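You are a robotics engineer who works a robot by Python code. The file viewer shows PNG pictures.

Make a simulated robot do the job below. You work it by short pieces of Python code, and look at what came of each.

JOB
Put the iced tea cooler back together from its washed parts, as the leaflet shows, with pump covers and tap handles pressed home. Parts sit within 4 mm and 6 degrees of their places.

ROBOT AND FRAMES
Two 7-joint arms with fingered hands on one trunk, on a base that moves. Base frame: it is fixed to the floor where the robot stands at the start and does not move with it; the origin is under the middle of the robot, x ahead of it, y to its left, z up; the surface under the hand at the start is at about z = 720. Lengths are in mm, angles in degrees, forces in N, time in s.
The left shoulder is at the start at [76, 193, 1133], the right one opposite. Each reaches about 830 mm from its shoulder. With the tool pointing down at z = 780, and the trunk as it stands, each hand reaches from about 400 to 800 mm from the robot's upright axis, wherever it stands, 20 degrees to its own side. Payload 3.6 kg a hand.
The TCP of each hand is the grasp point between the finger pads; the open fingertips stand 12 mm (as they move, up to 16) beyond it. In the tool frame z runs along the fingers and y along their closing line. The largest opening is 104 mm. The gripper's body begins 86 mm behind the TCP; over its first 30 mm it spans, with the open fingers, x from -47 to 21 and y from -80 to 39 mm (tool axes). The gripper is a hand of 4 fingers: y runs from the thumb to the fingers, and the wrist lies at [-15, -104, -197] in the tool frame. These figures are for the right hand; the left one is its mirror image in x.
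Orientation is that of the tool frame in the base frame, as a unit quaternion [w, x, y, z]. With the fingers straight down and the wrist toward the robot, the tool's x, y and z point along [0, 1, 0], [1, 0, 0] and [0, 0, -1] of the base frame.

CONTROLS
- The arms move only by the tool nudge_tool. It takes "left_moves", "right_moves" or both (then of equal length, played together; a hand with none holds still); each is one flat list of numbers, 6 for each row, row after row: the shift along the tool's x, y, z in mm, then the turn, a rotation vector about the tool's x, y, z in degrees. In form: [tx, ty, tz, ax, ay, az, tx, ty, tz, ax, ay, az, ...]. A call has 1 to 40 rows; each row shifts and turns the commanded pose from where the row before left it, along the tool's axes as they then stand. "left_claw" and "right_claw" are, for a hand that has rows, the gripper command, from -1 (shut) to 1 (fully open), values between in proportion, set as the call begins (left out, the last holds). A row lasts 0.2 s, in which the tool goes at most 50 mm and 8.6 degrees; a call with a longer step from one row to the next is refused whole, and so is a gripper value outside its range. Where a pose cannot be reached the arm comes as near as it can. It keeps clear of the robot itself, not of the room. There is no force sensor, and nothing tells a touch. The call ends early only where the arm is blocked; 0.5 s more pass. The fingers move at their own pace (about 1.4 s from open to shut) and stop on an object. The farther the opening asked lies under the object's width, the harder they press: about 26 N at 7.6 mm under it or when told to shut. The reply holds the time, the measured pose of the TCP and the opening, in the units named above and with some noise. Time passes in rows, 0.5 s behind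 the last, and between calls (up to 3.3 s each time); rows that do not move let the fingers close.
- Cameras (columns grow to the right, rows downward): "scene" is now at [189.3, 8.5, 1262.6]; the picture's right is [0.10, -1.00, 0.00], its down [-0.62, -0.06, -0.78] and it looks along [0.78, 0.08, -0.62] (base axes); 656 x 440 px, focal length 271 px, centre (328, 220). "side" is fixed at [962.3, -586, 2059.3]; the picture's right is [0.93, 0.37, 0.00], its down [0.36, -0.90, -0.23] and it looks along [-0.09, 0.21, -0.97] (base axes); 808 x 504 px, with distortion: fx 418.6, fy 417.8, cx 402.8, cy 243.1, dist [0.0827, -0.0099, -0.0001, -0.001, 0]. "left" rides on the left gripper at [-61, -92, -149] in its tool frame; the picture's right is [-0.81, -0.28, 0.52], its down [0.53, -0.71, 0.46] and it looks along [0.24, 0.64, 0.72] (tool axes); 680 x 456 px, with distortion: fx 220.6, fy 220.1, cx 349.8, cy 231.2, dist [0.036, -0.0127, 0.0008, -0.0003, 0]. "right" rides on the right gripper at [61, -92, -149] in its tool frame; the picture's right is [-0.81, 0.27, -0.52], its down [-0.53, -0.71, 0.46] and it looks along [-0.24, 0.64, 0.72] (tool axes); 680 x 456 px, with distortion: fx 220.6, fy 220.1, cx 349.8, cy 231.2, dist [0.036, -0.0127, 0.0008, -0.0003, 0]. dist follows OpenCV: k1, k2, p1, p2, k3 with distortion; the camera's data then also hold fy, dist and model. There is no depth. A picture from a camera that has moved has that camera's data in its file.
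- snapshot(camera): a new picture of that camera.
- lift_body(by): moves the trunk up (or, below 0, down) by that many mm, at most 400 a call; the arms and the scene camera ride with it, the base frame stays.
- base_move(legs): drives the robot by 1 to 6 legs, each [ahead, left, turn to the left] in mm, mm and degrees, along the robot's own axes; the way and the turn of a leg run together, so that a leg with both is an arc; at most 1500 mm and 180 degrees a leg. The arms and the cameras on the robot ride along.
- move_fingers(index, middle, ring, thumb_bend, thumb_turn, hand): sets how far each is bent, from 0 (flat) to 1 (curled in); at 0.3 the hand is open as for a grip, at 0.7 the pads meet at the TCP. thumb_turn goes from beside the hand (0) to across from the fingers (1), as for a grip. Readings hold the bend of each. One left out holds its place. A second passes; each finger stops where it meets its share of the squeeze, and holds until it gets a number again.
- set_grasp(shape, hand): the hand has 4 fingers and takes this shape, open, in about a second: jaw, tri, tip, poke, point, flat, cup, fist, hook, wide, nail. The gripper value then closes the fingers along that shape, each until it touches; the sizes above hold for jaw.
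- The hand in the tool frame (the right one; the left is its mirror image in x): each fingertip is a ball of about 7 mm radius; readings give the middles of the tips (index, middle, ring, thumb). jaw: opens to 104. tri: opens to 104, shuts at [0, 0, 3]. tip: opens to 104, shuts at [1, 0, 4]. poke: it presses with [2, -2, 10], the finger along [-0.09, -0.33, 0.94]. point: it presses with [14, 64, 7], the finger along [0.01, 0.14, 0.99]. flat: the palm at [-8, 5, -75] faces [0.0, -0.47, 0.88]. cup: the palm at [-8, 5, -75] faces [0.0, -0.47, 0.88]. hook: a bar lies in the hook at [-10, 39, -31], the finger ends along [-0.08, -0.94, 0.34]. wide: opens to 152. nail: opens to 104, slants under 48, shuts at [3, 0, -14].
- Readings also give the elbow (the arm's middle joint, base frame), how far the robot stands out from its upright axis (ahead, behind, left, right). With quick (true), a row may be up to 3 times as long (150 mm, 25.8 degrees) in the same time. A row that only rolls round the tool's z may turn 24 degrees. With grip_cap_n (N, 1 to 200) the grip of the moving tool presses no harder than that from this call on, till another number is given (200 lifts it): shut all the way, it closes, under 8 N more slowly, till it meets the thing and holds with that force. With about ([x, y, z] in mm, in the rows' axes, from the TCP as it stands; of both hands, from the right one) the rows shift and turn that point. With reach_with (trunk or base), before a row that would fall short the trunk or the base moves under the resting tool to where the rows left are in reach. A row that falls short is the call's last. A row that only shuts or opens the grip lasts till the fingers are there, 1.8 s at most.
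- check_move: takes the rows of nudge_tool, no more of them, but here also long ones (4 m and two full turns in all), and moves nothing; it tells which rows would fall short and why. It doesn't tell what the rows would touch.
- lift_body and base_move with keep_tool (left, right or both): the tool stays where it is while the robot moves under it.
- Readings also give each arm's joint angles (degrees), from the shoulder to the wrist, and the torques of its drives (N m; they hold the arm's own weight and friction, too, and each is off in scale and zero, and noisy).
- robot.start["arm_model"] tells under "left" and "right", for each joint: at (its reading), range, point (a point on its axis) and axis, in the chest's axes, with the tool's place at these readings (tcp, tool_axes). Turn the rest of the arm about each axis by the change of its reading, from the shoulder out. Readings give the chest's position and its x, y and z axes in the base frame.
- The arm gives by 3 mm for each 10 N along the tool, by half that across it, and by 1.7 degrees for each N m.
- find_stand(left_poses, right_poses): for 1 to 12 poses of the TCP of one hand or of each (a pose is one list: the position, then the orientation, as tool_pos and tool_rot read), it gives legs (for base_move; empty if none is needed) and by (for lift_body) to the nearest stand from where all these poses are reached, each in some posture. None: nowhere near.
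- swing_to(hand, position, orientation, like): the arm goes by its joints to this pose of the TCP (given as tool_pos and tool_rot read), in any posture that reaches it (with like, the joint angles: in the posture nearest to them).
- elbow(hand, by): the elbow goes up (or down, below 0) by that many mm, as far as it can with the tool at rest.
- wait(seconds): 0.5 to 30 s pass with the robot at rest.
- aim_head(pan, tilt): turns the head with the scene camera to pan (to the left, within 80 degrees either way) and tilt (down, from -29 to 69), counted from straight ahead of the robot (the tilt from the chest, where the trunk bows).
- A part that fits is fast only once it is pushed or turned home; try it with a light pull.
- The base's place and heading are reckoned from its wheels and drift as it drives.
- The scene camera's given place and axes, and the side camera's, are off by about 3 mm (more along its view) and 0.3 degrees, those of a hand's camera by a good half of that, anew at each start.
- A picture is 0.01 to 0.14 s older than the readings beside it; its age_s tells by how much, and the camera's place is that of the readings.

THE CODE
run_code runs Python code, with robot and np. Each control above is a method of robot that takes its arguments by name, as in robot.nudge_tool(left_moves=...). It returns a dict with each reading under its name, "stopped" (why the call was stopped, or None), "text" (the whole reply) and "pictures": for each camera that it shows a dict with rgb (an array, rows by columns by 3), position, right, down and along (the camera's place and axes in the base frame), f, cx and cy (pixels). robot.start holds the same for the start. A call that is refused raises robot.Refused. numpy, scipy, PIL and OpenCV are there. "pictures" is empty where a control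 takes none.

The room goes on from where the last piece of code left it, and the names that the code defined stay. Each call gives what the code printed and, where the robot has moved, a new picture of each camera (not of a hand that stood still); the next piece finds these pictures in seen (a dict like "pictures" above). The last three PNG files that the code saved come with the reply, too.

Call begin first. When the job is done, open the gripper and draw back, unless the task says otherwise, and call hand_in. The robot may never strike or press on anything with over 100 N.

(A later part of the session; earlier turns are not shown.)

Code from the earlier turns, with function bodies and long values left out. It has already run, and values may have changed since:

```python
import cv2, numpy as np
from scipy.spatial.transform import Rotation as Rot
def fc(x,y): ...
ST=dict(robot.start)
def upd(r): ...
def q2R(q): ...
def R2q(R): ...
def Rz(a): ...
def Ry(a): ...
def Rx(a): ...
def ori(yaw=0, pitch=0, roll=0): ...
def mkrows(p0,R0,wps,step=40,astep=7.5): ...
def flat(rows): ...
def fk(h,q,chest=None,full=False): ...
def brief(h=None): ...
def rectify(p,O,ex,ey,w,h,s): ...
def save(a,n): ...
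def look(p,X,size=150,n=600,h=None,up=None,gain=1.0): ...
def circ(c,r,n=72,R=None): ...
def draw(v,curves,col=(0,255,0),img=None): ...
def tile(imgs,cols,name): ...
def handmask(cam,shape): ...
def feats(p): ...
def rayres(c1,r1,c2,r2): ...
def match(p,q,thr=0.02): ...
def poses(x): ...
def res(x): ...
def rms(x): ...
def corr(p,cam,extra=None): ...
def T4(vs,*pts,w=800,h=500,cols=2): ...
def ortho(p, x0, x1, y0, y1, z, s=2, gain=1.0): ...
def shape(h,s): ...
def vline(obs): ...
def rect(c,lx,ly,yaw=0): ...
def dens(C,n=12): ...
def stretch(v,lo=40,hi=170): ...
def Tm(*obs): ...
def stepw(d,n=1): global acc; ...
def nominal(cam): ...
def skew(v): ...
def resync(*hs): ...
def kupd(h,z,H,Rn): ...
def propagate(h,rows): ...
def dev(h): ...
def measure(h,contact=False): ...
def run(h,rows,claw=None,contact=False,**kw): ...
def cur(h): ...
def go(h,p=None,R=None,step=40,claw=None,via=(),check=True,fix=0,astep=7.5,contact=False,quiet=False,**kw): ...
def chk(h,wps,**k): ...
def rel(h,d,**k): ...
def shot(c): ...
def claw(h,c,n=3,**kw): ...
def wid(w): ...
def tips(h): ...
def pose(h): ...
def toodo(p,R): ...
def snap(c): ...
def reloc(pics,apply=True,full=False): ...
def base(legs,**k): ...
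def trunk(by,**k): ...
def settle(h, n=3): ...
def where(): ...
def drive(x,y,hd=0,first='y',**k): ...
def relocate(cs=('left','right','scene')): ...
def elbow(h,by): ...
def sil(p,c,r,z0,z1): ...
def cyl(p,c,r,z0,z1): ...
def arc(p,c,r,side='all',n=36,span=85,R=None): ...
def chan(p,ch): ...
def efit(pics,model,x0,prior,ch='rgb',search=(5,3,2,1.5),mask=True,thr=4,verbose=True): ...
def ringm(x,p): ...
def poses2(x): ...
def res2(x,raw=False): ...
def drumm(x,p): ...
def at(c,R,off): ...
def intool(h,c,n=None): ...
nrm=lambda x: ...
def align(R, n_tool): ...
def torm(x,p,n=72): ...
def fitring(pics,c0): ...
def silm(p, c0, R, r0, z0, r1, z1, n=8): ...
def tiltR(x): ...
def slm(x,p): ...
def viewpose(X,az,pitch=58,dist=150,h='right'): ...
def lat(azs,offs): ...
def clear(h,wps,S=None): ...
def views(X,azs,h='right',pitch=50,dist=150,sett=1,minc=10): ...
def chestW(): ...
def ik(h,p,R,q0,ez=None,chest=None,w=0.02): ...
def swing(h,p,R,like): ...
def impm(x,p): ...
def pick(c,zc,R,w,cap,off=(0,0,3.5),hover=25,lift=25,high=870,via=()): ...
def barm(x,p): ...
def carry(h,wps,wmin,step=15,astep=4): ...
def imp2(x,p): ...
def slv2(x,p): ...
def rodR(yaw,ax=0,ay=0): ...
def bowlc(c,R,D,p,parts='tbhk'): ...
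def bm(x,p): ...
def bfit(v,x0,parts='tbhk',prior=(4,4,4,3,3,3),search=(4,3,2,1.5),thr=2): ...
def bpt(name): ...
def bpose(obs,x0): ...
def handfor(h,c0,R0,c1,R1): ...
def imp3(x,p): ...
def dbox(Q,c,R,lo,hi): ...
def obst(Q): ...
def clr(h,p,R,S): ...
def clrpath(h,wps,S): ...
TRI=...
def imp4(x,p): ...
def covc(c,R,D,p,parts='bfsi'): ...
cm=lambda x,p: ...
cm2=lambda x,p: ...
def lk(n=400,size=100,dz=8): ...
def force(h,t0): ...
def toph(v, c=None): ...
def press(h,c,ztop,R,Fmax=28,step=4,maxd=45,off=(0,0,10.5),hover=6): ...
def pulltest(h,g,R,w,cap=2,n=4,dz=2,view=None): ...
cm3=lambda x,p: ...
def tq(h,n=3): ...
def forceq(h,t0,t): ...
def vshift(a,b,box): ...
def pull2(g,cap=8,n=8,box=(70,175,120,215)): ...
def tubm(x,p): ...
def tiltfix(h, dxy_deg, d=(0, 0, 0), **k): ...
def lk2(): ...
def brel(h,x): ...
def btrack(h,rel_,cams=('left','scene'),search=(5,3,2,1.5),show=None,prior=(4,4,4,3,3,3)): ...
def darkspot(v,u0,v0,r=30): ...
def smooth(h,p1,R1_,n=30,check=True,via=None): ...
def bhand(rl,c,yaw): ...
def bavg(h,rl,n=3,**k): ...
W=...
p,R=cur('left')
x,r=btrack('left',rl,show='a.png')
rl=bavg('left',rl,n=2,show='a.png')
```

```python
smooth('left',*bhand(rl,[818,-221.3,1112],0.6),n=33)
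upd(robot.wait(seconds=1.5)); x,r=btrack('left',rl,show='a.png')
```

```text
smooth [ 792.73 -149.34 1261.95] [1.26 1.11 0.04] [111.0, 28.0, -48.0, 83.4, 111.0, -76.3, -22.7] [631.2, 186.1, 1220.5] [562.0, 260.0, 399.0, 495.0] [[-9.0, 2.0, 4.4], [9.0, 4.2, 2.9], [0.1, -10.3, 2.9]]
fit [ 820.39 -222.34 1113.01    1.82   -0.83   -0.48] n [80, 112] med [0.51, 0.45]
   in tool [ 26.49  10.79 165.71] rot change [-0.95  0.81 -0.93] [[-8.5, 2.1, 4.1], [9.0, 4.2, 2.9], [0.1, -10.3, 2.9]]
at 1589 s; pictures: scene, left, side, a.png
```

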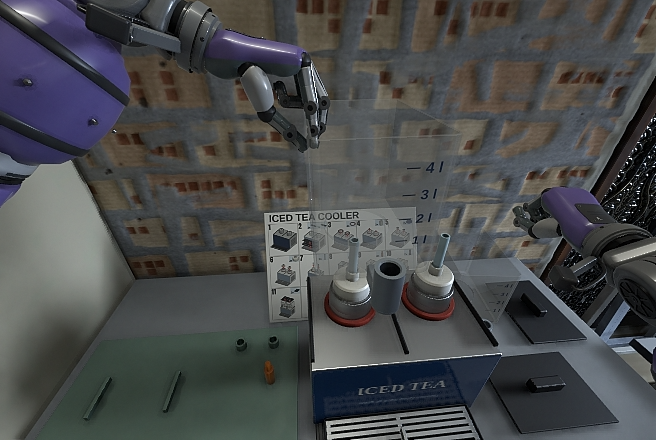

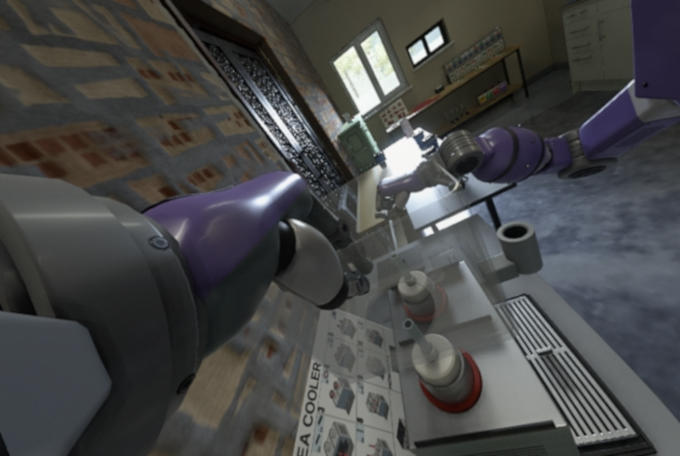

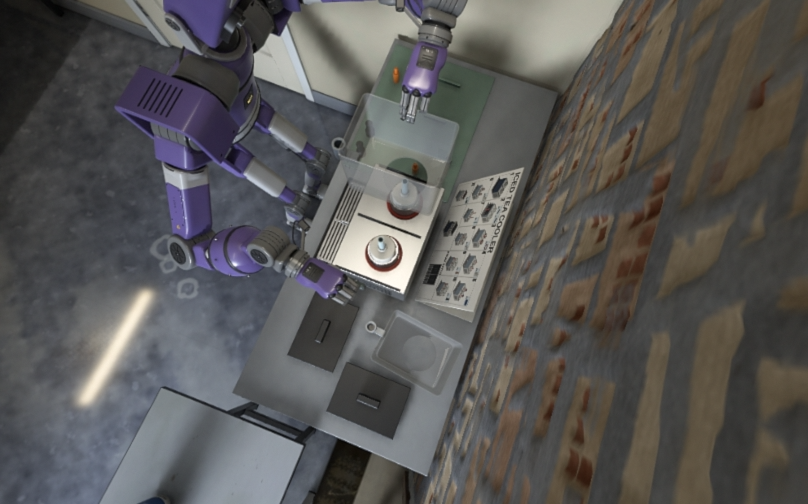

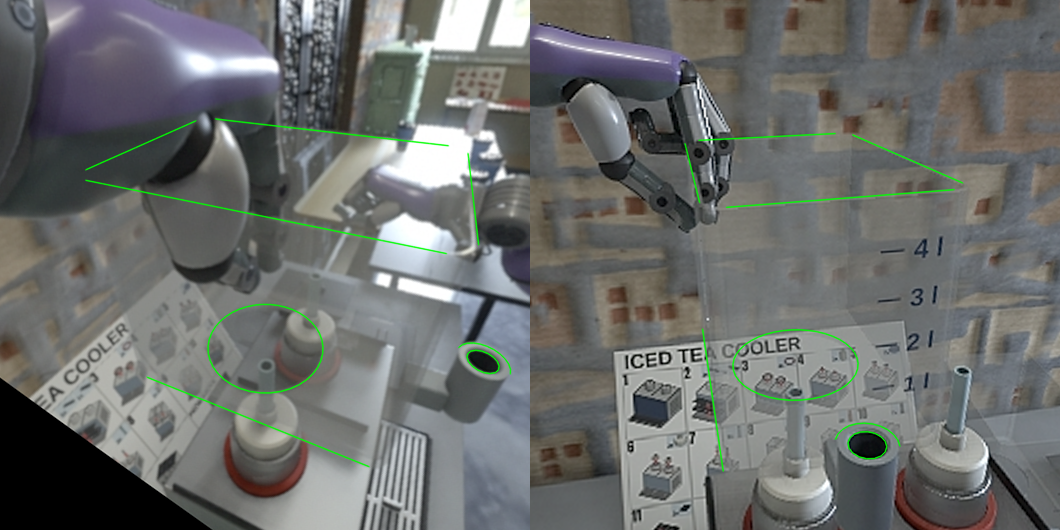

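```python
rl=((rl[0]+r[0])/2,Rot.from_matrix([rl[1],r[1]]).mean().as_matrix())
smooth('left',*bhand(rl,[818,-221.3,1010],0.6),n=24)
upd(robot.aim_head(pan=-5,tilt=40))
r=bavg('left',rl,n=2,show='a.png'); p,R=cur('left'); c=p+R@r[0]; print(c)
if np.linalg.norm(c[:2]-[818,-221.3])<5:
    rl=r; smooth('left',*bhand(rl,[818,-221.3,945],0.6),n=24); r=bavg('left',rl,n=2,show='b.png')
for X_,az,d in (([760,-298,950],5,150),([760,-298,950],20,170),([780,-280,960],30,200)):
    p,R=viewpose(X_,az,52,d); print(p,clear('right',[(p,R)]),chk('right',[(p,R)])[:90])
```

```text
smooth [ 792.92 -149.64 1160.08] [2.56 0.2  0.92] [98.6, 32.1, -50.3, 92.0, 107.5, -69.0, -27.5] [613.9, 203.3, 1160.5] [564.0, 260.0, 418.0, 495.0] [[-7.9, 2.7, 4.3], [11.2, 1.8, 1.2], [-1.8, -10.1, 3.1]]
fit [ 819.33 -218.14 1011.28    0.53    0.61    0.68] n [64, 109] med [0.41, 0.54]
   in tool [ 26.98   7.73 163.54] rot change [ 0.68 -0.57 -0.21] [[-7.9, 2.7, 4.3], [9.0, 2.8, 1.7], [-1.1, -9.5, 3.0]]
fit [ 819.06 -217.86 1011.59    0.24    1.07    0.67] n [61, 99] med [0.46, 0.44]
   in tool [ 26.72   7.57 163.14] rot change [ 1.15 -0.63  0.06] [[-7.9, 2.7, 4.3], [9.0, 2.8, 1.7], [-1.1, -9.5, 3.0]]
[ 819.19 -218.   1011.44]
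smooth [ 789.72 -150.88 1092.31] [ 1.25 -1.03 -0.31] [89.6, 34.2, -51.9, 95.4, 104.9, -63.2, -32.9] [594.3, 213.4, 1120.7] [560.0, 260.0, 427.0, 495.0] [[-8.2, 1.2, 4.0], [9.8, 4.3, 3.1], [0.7, -10.1, 2.0]]
fit [ 815.34 -218.82  945.41    0.81    0.89    0.54] n [46, 105] med [0.49, 0.5]
   in tool [ 24.46   5.25 161.94] rot change [ 0.93 -0.3  -0.41] [[-6.8, 1.4, 2.6], [7.3, 5.8, 2.9], [3.2, -9.6, 2.8]]
fit [ 816.11 -223.2   944.37    0.13   -0.65   -0.19] n [59, 96] med [0.5, 0.7]
   in tool [ 24.79   8.9  164.69] rot change [-0.65 -0.09  0.51] [[-3.2, 1.0, 3.1], [9.8, 4.7, 3.1], [5.2, -9.2, 1.7]]
[ 752.22 -440.36  986.08] 25.391850287668788 every row is in reach
right fingertips at the last pose, as now bent (base frame): [[711.0
[ 771.88 -443.88  993.51] 18.830931025307727 every row is in reach
right fingertips at the last pose, as now bent (base frame): [[725.0
[ 792.91 -435.52 1014.67] 23.772099342784912 every row is in reach
right fingertips at the last pose, as now bent (base frame): [[744.0
at 1604 s; pictures: scene, left, side, a.png, b.png
```

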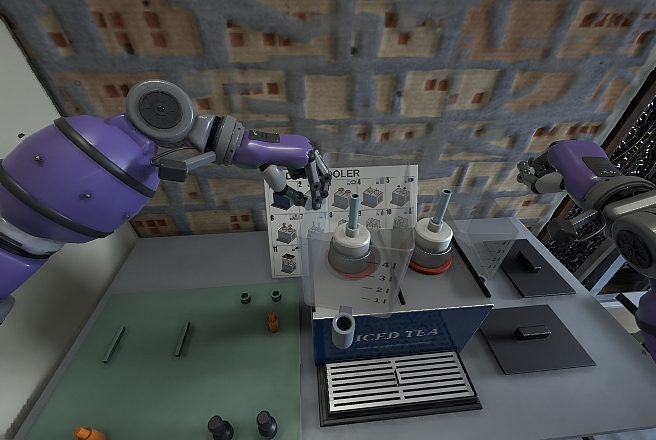

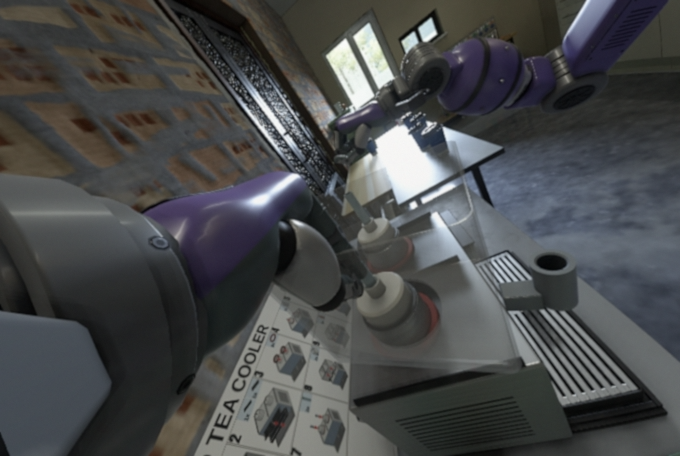

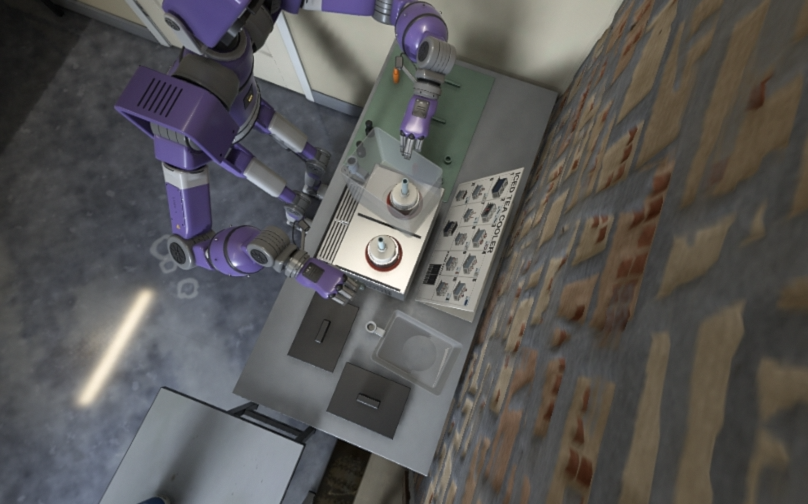

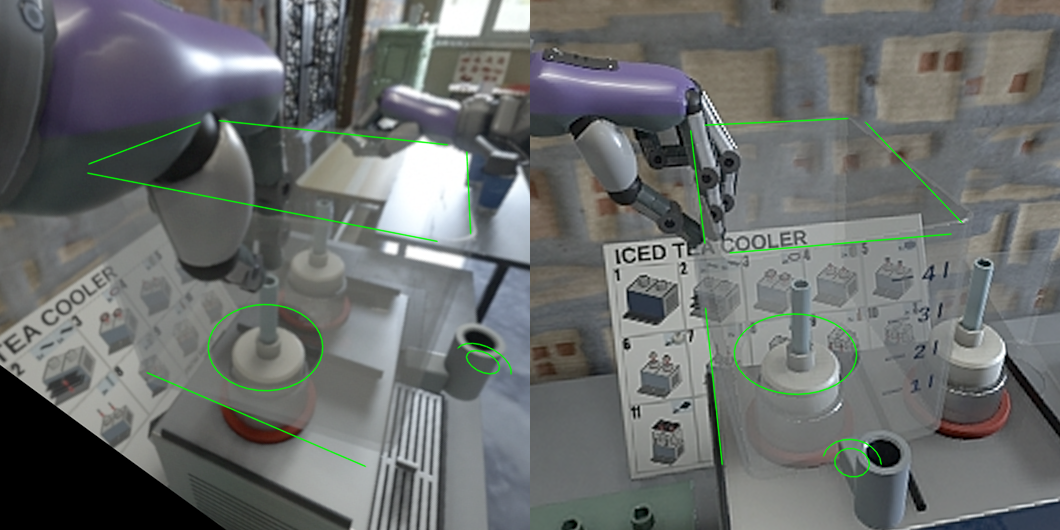

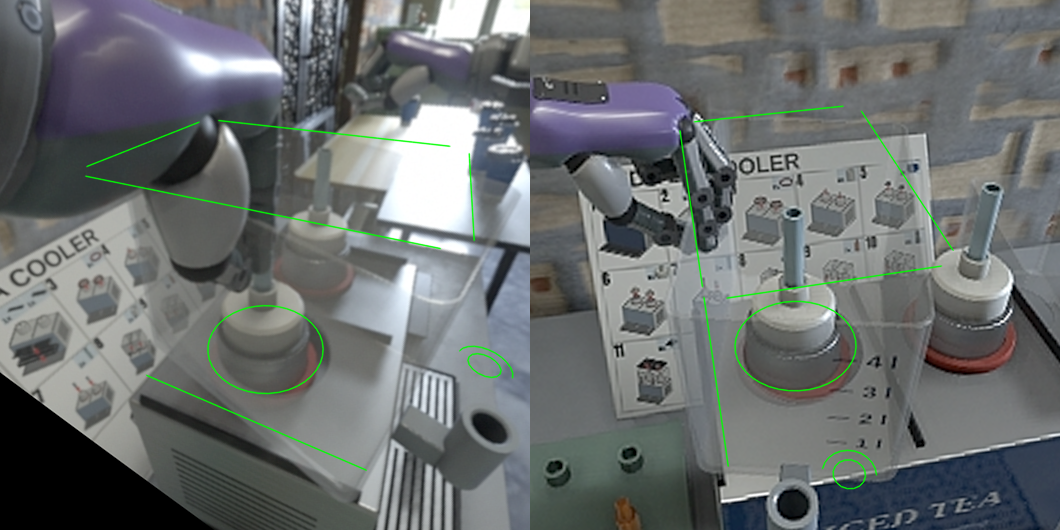

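```python
ims=[]
for i in range(8):
    r=upd(robot.wait(seconds=0.5)); ims.append(look(shot('scene'),[780,-221,980],400,400,gain=1.3)); print(r['clock'],[ST['left_fingertips'][k] for k in(0,1,3)],dev('left')[0])
tile(ims,4,'a.png')
```

```text
1604.6 [[-8.7, 0.0, 3.2], [9.8, 4.7, 3.1], [3.5, -9.7, 2.1]] [ 1.15 -1.03 -0.21]
1605.1 [[-8.2, 1.7, 4.2], [9.1, 5.2, 2.5], [1.8, -10.3, 1.7]] [ 1.15 -1.13 -0.11]
1605.6 [[-9.0, 2.2, 2.8], [8.8, 3.9, 3.2], [1.1, -10.7, 1.5]] [ 1.45 -1.13 -0.11]
1606.1 [[-12.1, 0.9, 3.3], [8.8, 3.9, 3.2], [-0.6, -9.4, 1.8]] [ 1.45 -1.13 -0.11]
1606.6 [[-7.7, 3.8, 4.0], [9.6, 3.0, 2.3], [-1.6, -9.4, 1.5]] [ 1.45 -1.23 -0.01]
1607.1 [[-8.0, 2.7, 4.1], [13.1, 0.7, 1.3], [-3.3, -10.2, 3.0]] [ 1.35 -1.03 -0.21]
1607.6 [[-7.6, 2.8, 3.7], [10.7, 2.8, 2.1], [-2.5, -9.4, 3.3]] [ 1.15 -1.03 -0.21]
1608.1 [[-11.5, 1.1, 4.2], [12.4, 2.4, 2.2], [-2.6, -11.5, 3.1]] [ 1.15 -1.13 -0.11]
at 1608 s; pictures: scene, side, a.png
```

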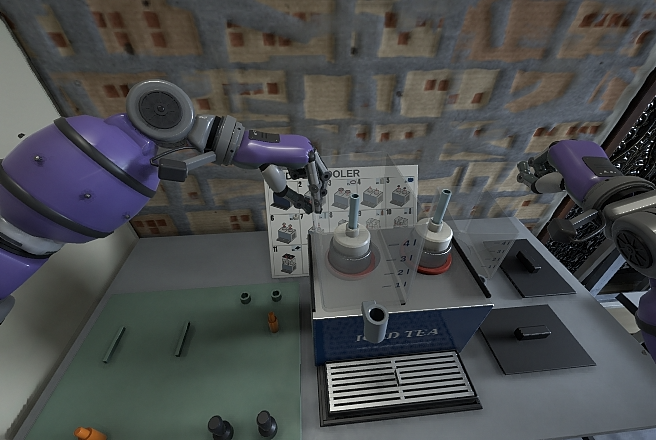

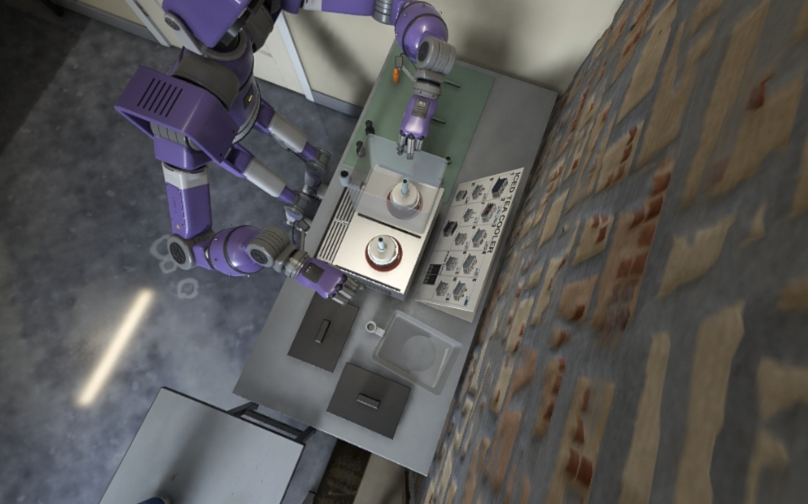

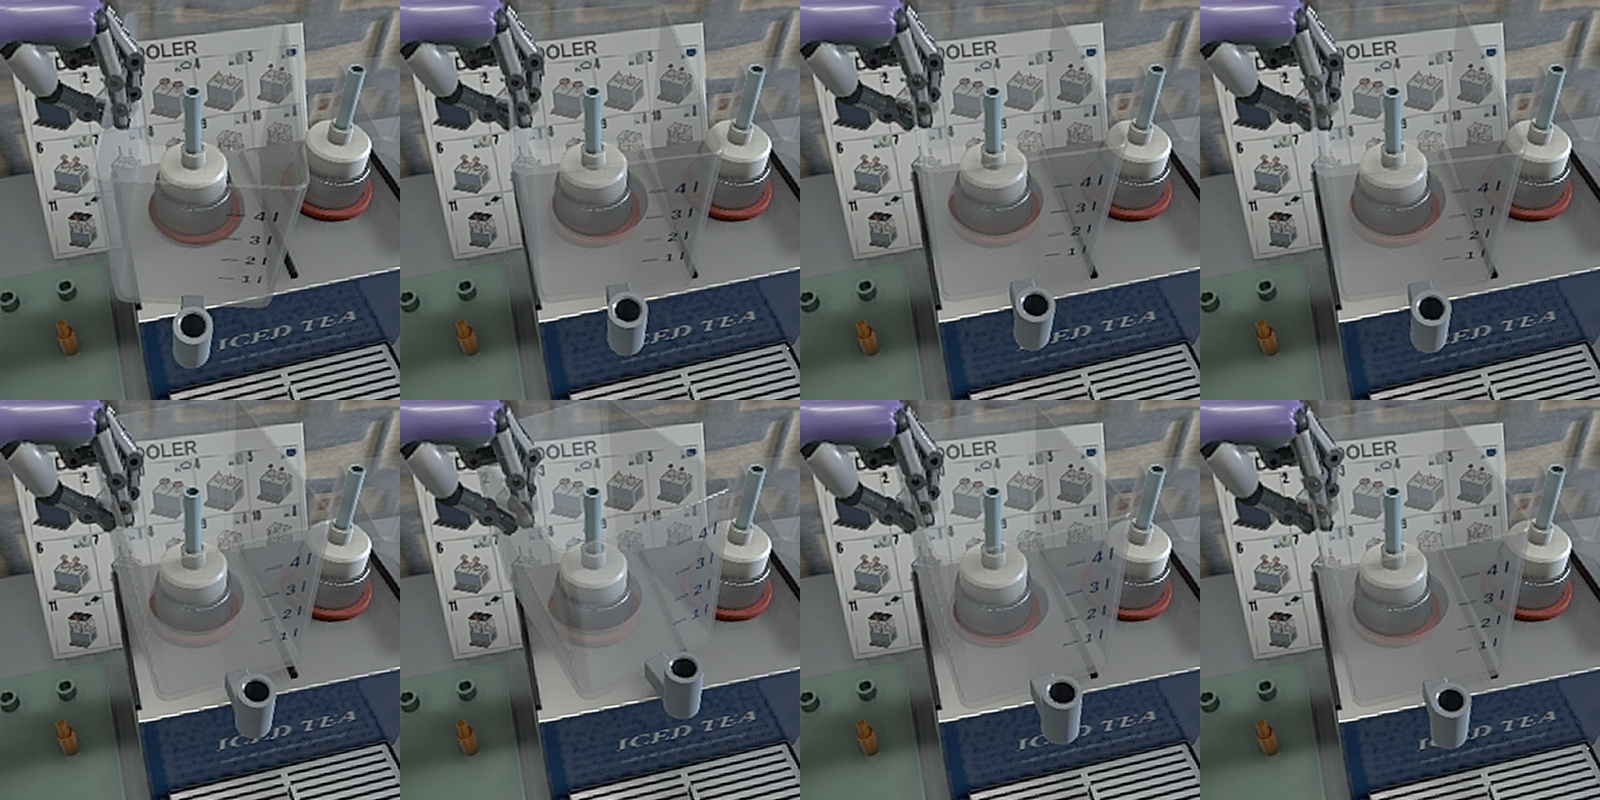

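```python
rel('left',[1.0,0,-19],step=3,contact=True,check=False)
ims=[]
for i in range(4):
    r=upd(robot.wait(seconds=0.5)); ims.append(look(shot('scene'),[780,-221,960],400,400,gain=1.3)); print(r['clock'],[ST['left_fingertips'][k] for k in(0,1,3)],dev('left')[0])
tile(ims,4,'a.png')
```

```text
go left est [ 790.72 -150.88 1073.31] meas-est [1.06 0.77 9.59] [-0.36 -0.24 -0.14] w 0.0
1610.5 [[-8.7, 3.3, 3.9], [8.5, 5.6, 3.1], [0.8, -8.9, 1.7]] [0.36 1.47 9.39]
1611.0 [[-12.5, 1.0, 3.0], [8.8, 4.6, 2.6], [0.8, -8.9, 1.7]] [0.76 1.17 8.79]
1611.6 [[-11.4, 2.3, 3.3], [8.8, 4.6, 2.6], [-0.2, -10.4, 1.4]] [ 0.07  3.17 10.39]
1612.1 [[-8.9, 2.8, 3.3], [8.8, 4.6, 2.6], [0.0, -9.2, 2.5]] [1.26 0.57 9.89]
at 1612 s; pictures: scene, left, side, a.png
```

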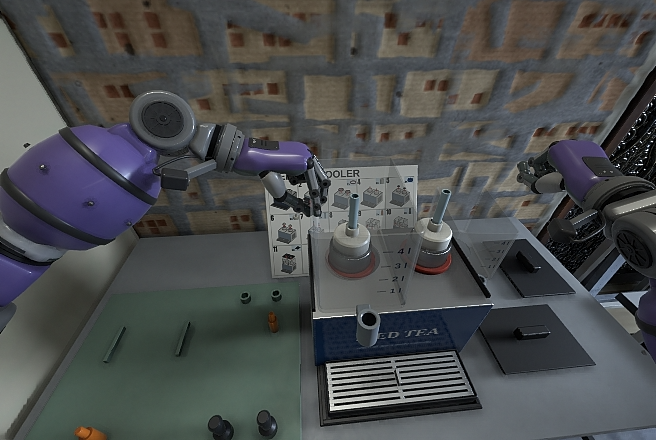

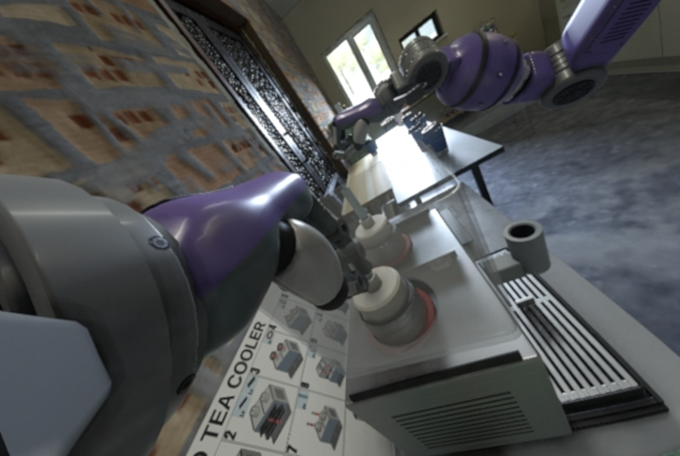

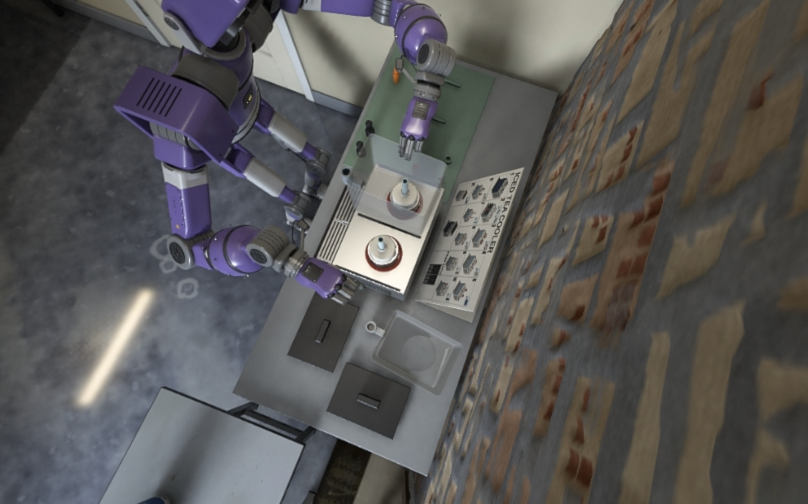

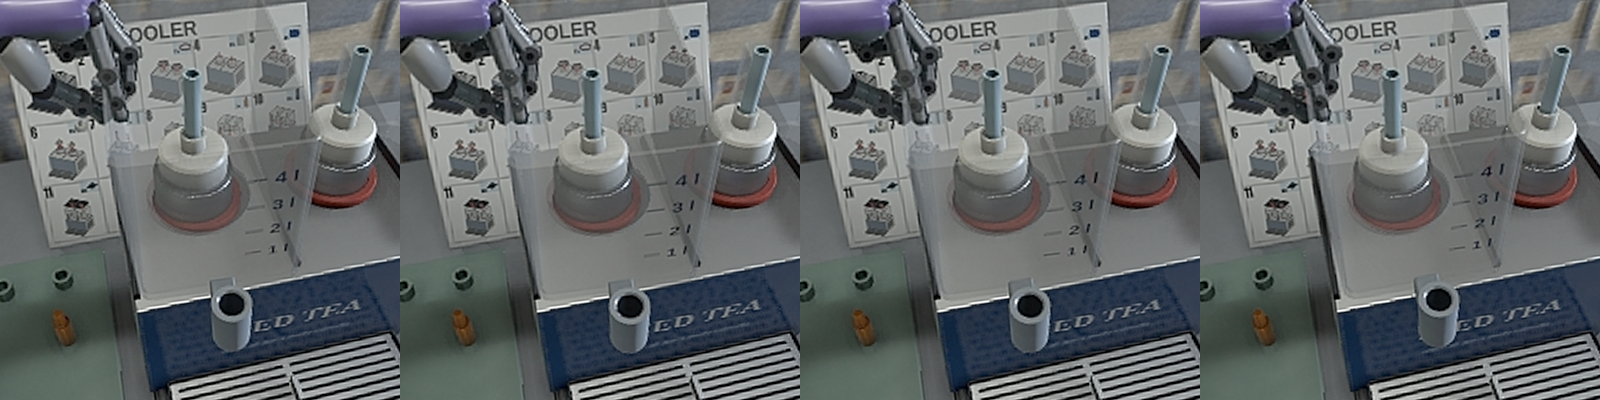

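```python
rel('left',[0,0,6],step=3,contact=True,check=False)
claw('left',wid(44),5,contact=True); upd(robot.wait(seconds=1))
settle('left',1)
l0=shot('left'); s0=shot('scene')
vs=views(np.array([760,-298,955]),(8,),pitch=52,dist=160)
XB=np.array([780,-221,960.])
tile([look(l0,XB,330,530,gain=1.3),look(s0,XB,330,530,gain=1.3),look(vs[0],XB+[0,-50,0],250,530,gain=1.3)],3,'a.png')
```

```text
go left est [ 790.72 -150.88 1079.31] meas-est [0.96 0.97 3.49] [-0.03 -0.09 -0.06] w 0.0
clear 31; [5.5, 11.6, 4.8, 138.3, -32.4, -41.4, 39.2] [278.3, -396.2, 917.5]
at 1620 s; pictures: scene, right, left, side, a.png
```

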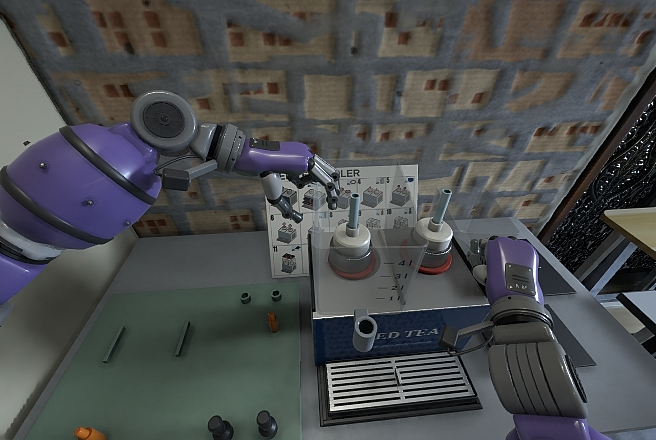

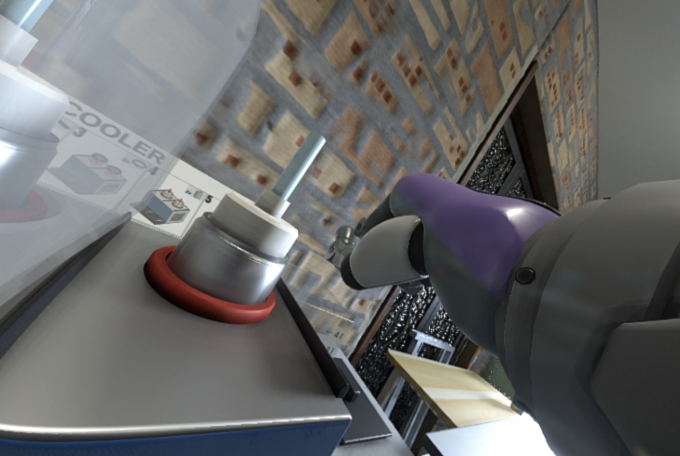

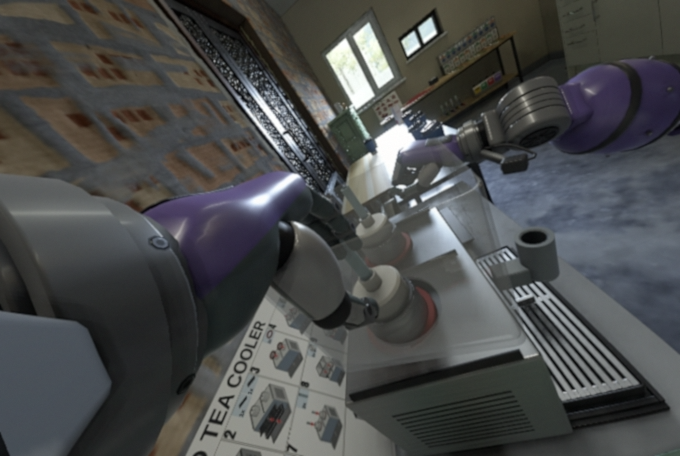

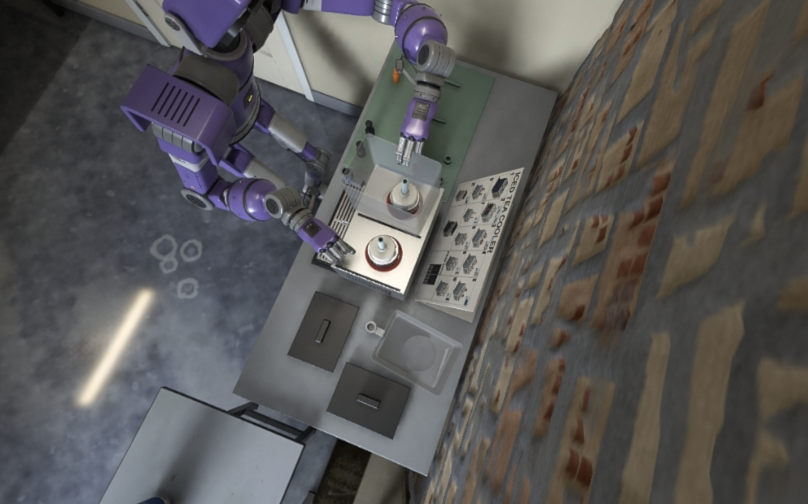

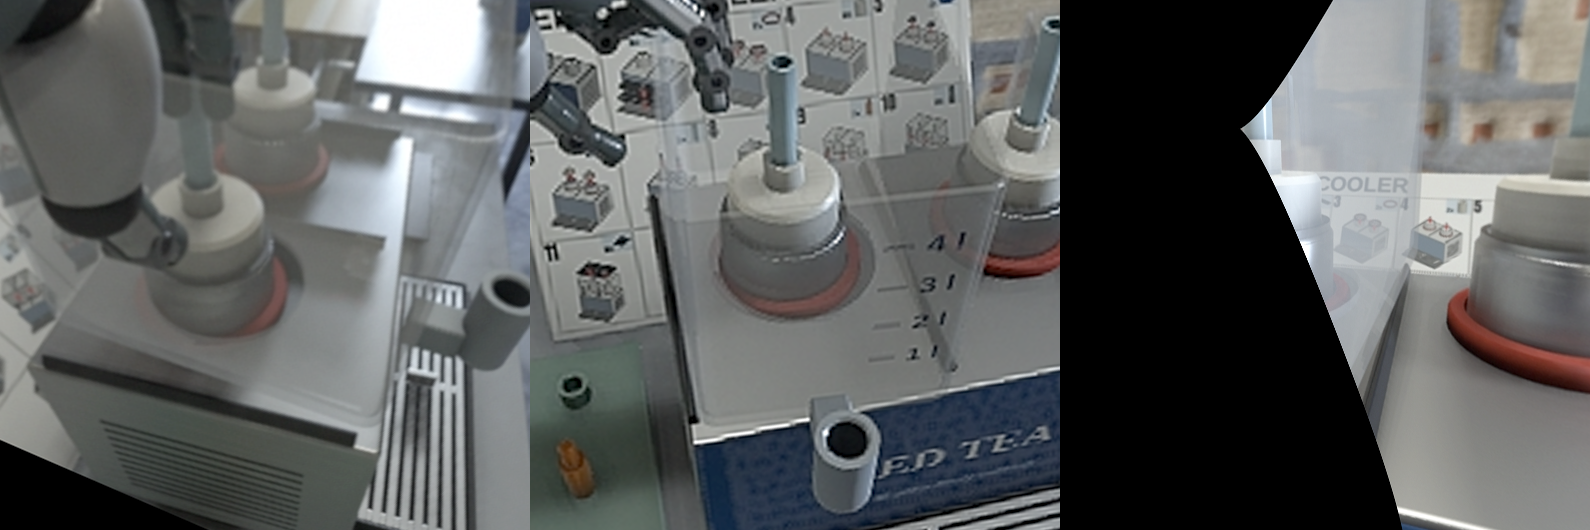

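```python
ll=look(l0,XB,330,530); ls=look(s0,XB,330,530)
x1_=bpose([(ls,'flt',138,228),(ls,'frt',470,185),(ls,'tap',318,437),(ls,'flb',170,418),(ls,'frb',420,380),(ls,'hole',264,257),(ll,'tap',515,293),(ll,'flb',372,420),(ll,'frt',497,125)],[810,-228,932,0,0,0])
x2_,m=bfit([l0,s0,vs[0]],x1_,search=(2.5,2,1.5))
tile([draw(look(v,XB+[0,0,20],380,780,gain=1.3),m(x2_,v)) for v in (l0,s0)],2,'a.png')
Rb=rodR(*x2_[3:]); print([(n,(x2_[:3]+Rb@bpt(n)).round()) for n in('flb','frb','blb','brb','tap')])
```

```text
pose [ 817.58 -230.41  924.27   -4.1    -1.74   -4.98] res [ 8.57 10.04  5.5   8.23 11.06  1.74 16.52 11.26 48.7 ]
fit [ 818.91 -230.02  925.3    -3.44   -1.93   -5.52] n [51, 107, 28] med [0.58, 0.47, 0.42]
[('flb', array([ 706., -152.,  912.])), ('frb', array([ 697., -294.,  916.])), ('blb', array([ 911., -164.,  932.])), ('brb', array([ 902., -306.,  936.])), ('tap', array([ 649., -219.,  964.]))]
at 1620 s; pictures: a.png
```

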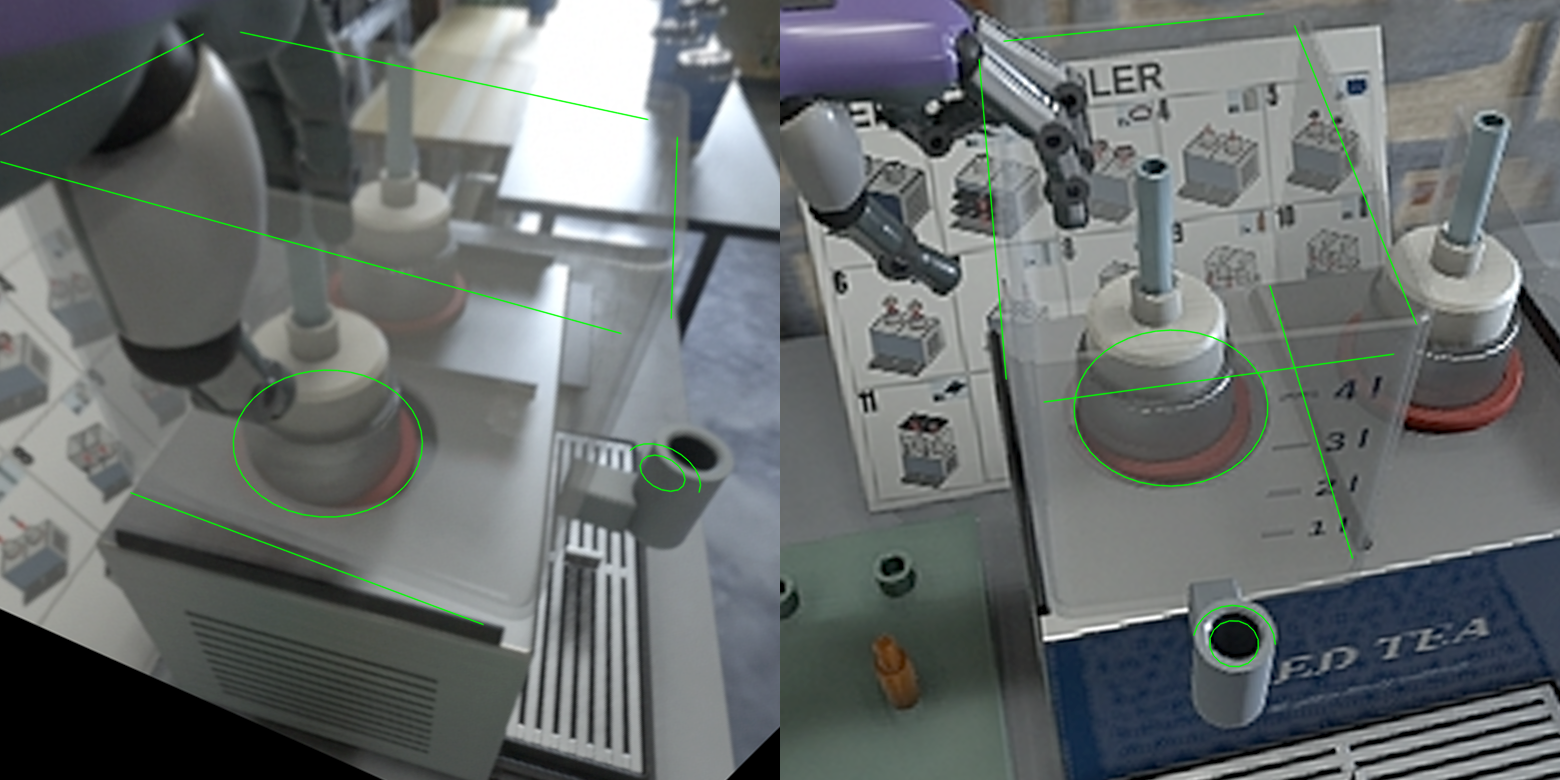

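```python
ll=look(l0,XB+[0,0,20],380,780); ls=look(s0,XB+[0,0,20],380,780)
x1_=bpose([(ll,'tap',693,448),(ll,'flt',668,262),(ll,'frt',682,92),(ll,'flb',530,622),(ll,'hole',342,437),(ls,'tap',455,637),(ls,'frt',645,318),(ls,'flt',235,372),(ls,'flb',275,618),(ls,'frb',590,555),(ls,'hole',393,408)],[810,-228,932,0,0,0])
x2_,m=bfit([l0,s0,vs[0]],x1_,search=(2.5,2,1.5))
tile([draw(look(v,XB+[0,0,20],380,780,gain=1.3),m(x2_,v)) for v in (l0,s0)],2,'a.png')
Rb=rodR(*x2_[3:]); print([(n,(x2_[:3]+Rb@bpt(n)).round()) for n in('flb','frb','blb','brb','tap')])
```

```text
pose [ 810.7  -228.05  933.55   -2.94   -1.13   -2.4 ] res [ 1.89  4.79  2.72  1.57  3.63  2.23  2.75  2.28  3.58 10.28  2.5 ]
fit [ 809.39 -227.89  933.62   -3.91   -0.46   -2.15] n [71, 119, 16] med [0.29, 0.36, 0.3]
[('flb', array([ 697., -149.,  929.])), ('frb', array([ 687., -291.,  930.])), ('blb', array([ 902., -163.,  937.])), ('brb', array([ 893., -305.,  937.])), ('tap', array([ 643., -216.,  982.]))]
at 1620 s; pictures: a.png
```

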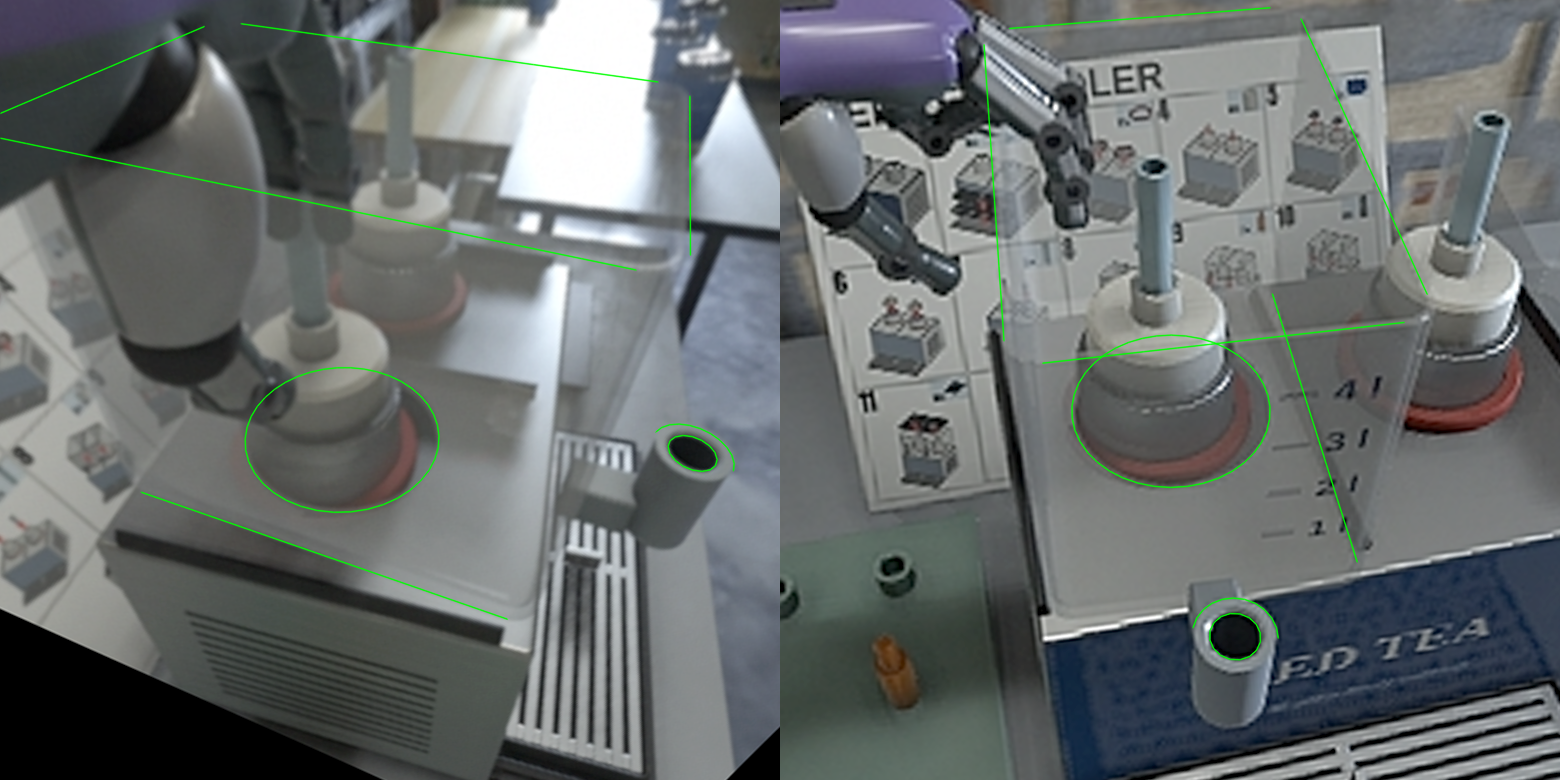

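```python
xs=x2_.copy(); Rb=rodR(*xs[3:])
pl=xs[:3]+Rb@[36,72,149]; pr=xs[:3]+Rb@[-62,-72,149]
RL=ori(xs[3]-90,15); RR=ori(xs[3]+90,15)
gl=at(pl,RL,[0,-1.5,3.5]); gr=at(pr,RR,[0,-1.5,3.5]); print(gl,gr)
def bowlclr(h,wps,S,x):
    S=S.copy()
    if h=='left': S[:,0]*=-1
    p0,R0=cur(h); m=1e9
    for p1,R1_ in wps:
        rv=Rot.from_matrix(R0.T@R1_).as_rotvec()
        for s in np.linspace(0,1,12):
            Q=p0+(np.array(p1)-p0)*s+S[:,:3]@(R0@Rot.from_rotvec(rv*s).as_matrix()).T
            m=min(m,(np.minimum(dbox(Q,x[:3],rodR(*x[3:]),np.array([-121,-74,0]),np.array([91,74,177])),dbox(Q,x[:3],rodR(*x[3:]),np.array([-183,-17,0]),np.array([-121,17,56])))-S[:,3]).min())
        p0,R0=np.array(p1),R1_
    return m
p,R=cur('right'); print(p)
wps=[(p+[0,-70,60],R),(np.array([770,-540,1150.]),ori(20,35)),(np.array([760,-400,1170.]),ori(70,20)),(gr+[0,0,70],RR)]
print(clear('right',wps,TRI),bowlclr('right',wps,TRI,xs),clear('right',wps+[(gr,RR)],TRI)); print(chk('right',wps+[(gr,RR)])[:300])
```

```text
[ 844.56 -157.85 1087.26] [ 737.11 -293.77 1084.31]
[ 750.92 -442.11  993.97]
20.05413625746769 41.76107956706858 20.05413625746769
every row is in reach
right fingertips at the last pose, as now bent (base frame): [[729.0, -312.0, 1140.0], [744.0, -314.0, 1138.0], [759.0, -319.0, 1143.0], [717.0, -278.0, 1108.0]]
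at 1620 s; pictures: scene, side
```

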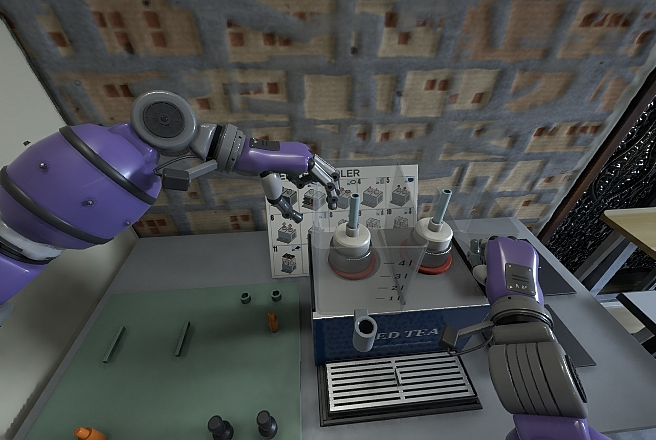

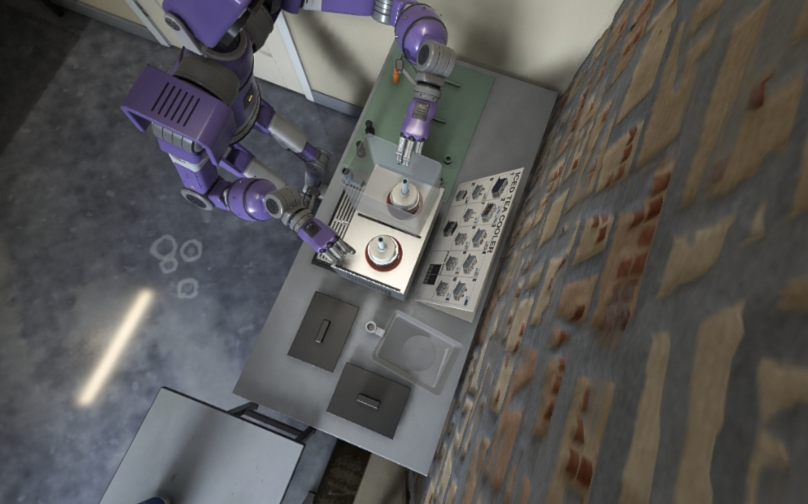

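```python
go('right',*wps[1],via=wps[:1],step=30,astep=6)
shape('right','tri'); claw('right',wid(40),4,grip_cap_n=200)
go('right',*wps[3],via=wps[2:3],step=25,astep=5); settle('right',2); print(ST['right_joint angles'],ST['right_elbow'],ST['right_fingertips'])
go('left',gl,RL,step=10,astep=3,via=[(cur('left')[0]+[20,-3,5],RL)]); settle('left',2)
r0=shot('right'); l0=shot('left'); s0=shot('scene')
x2_,m=bfit([l0,s0,r0],xs,search=(2.5,2,1.5))
tile([draw(look(v,XB+[0,0,50],400,530,gain=1.3),m(x2_,v)) for v in (l0,s0,r0)],3,'a.png')
```

```text
go right est [ 770.38 -540.37 1150.83] meas-est [ 0.24 -0.22  0.47] [-0.06 -0.03 -0.14] w 96.4
go right est [ 736.42 -294.29 1154.3 ] meas-est [-0.21 -0.19 -0.  ] [ 0.02 -0.18  0.07] w 40.1
[-25.4, 118.6, 56.5, 102.3, 153.6, -59.4, -64.1] [491.9, -590.5, 1313.6] [[9.5, 26.9, 4.6], [-8.5, 26.8, 4.1], [-25.1, -7.3, -54.3], [0.1, -27.2, 3.4]]
go left est [ 844.12 -158.84 1086.99] meas-est [-0.41 -1.19 -0.2 ] [-0.03  0.34  0.04] w 44.4
fit [ 809.79 -223.98  933.66   -2.47    0.59   -2.67] n [74, 107, 70] med [0.64, 0.59, 0.54]
at 1637 s; pictures: scene, right, left, side, a.png
```

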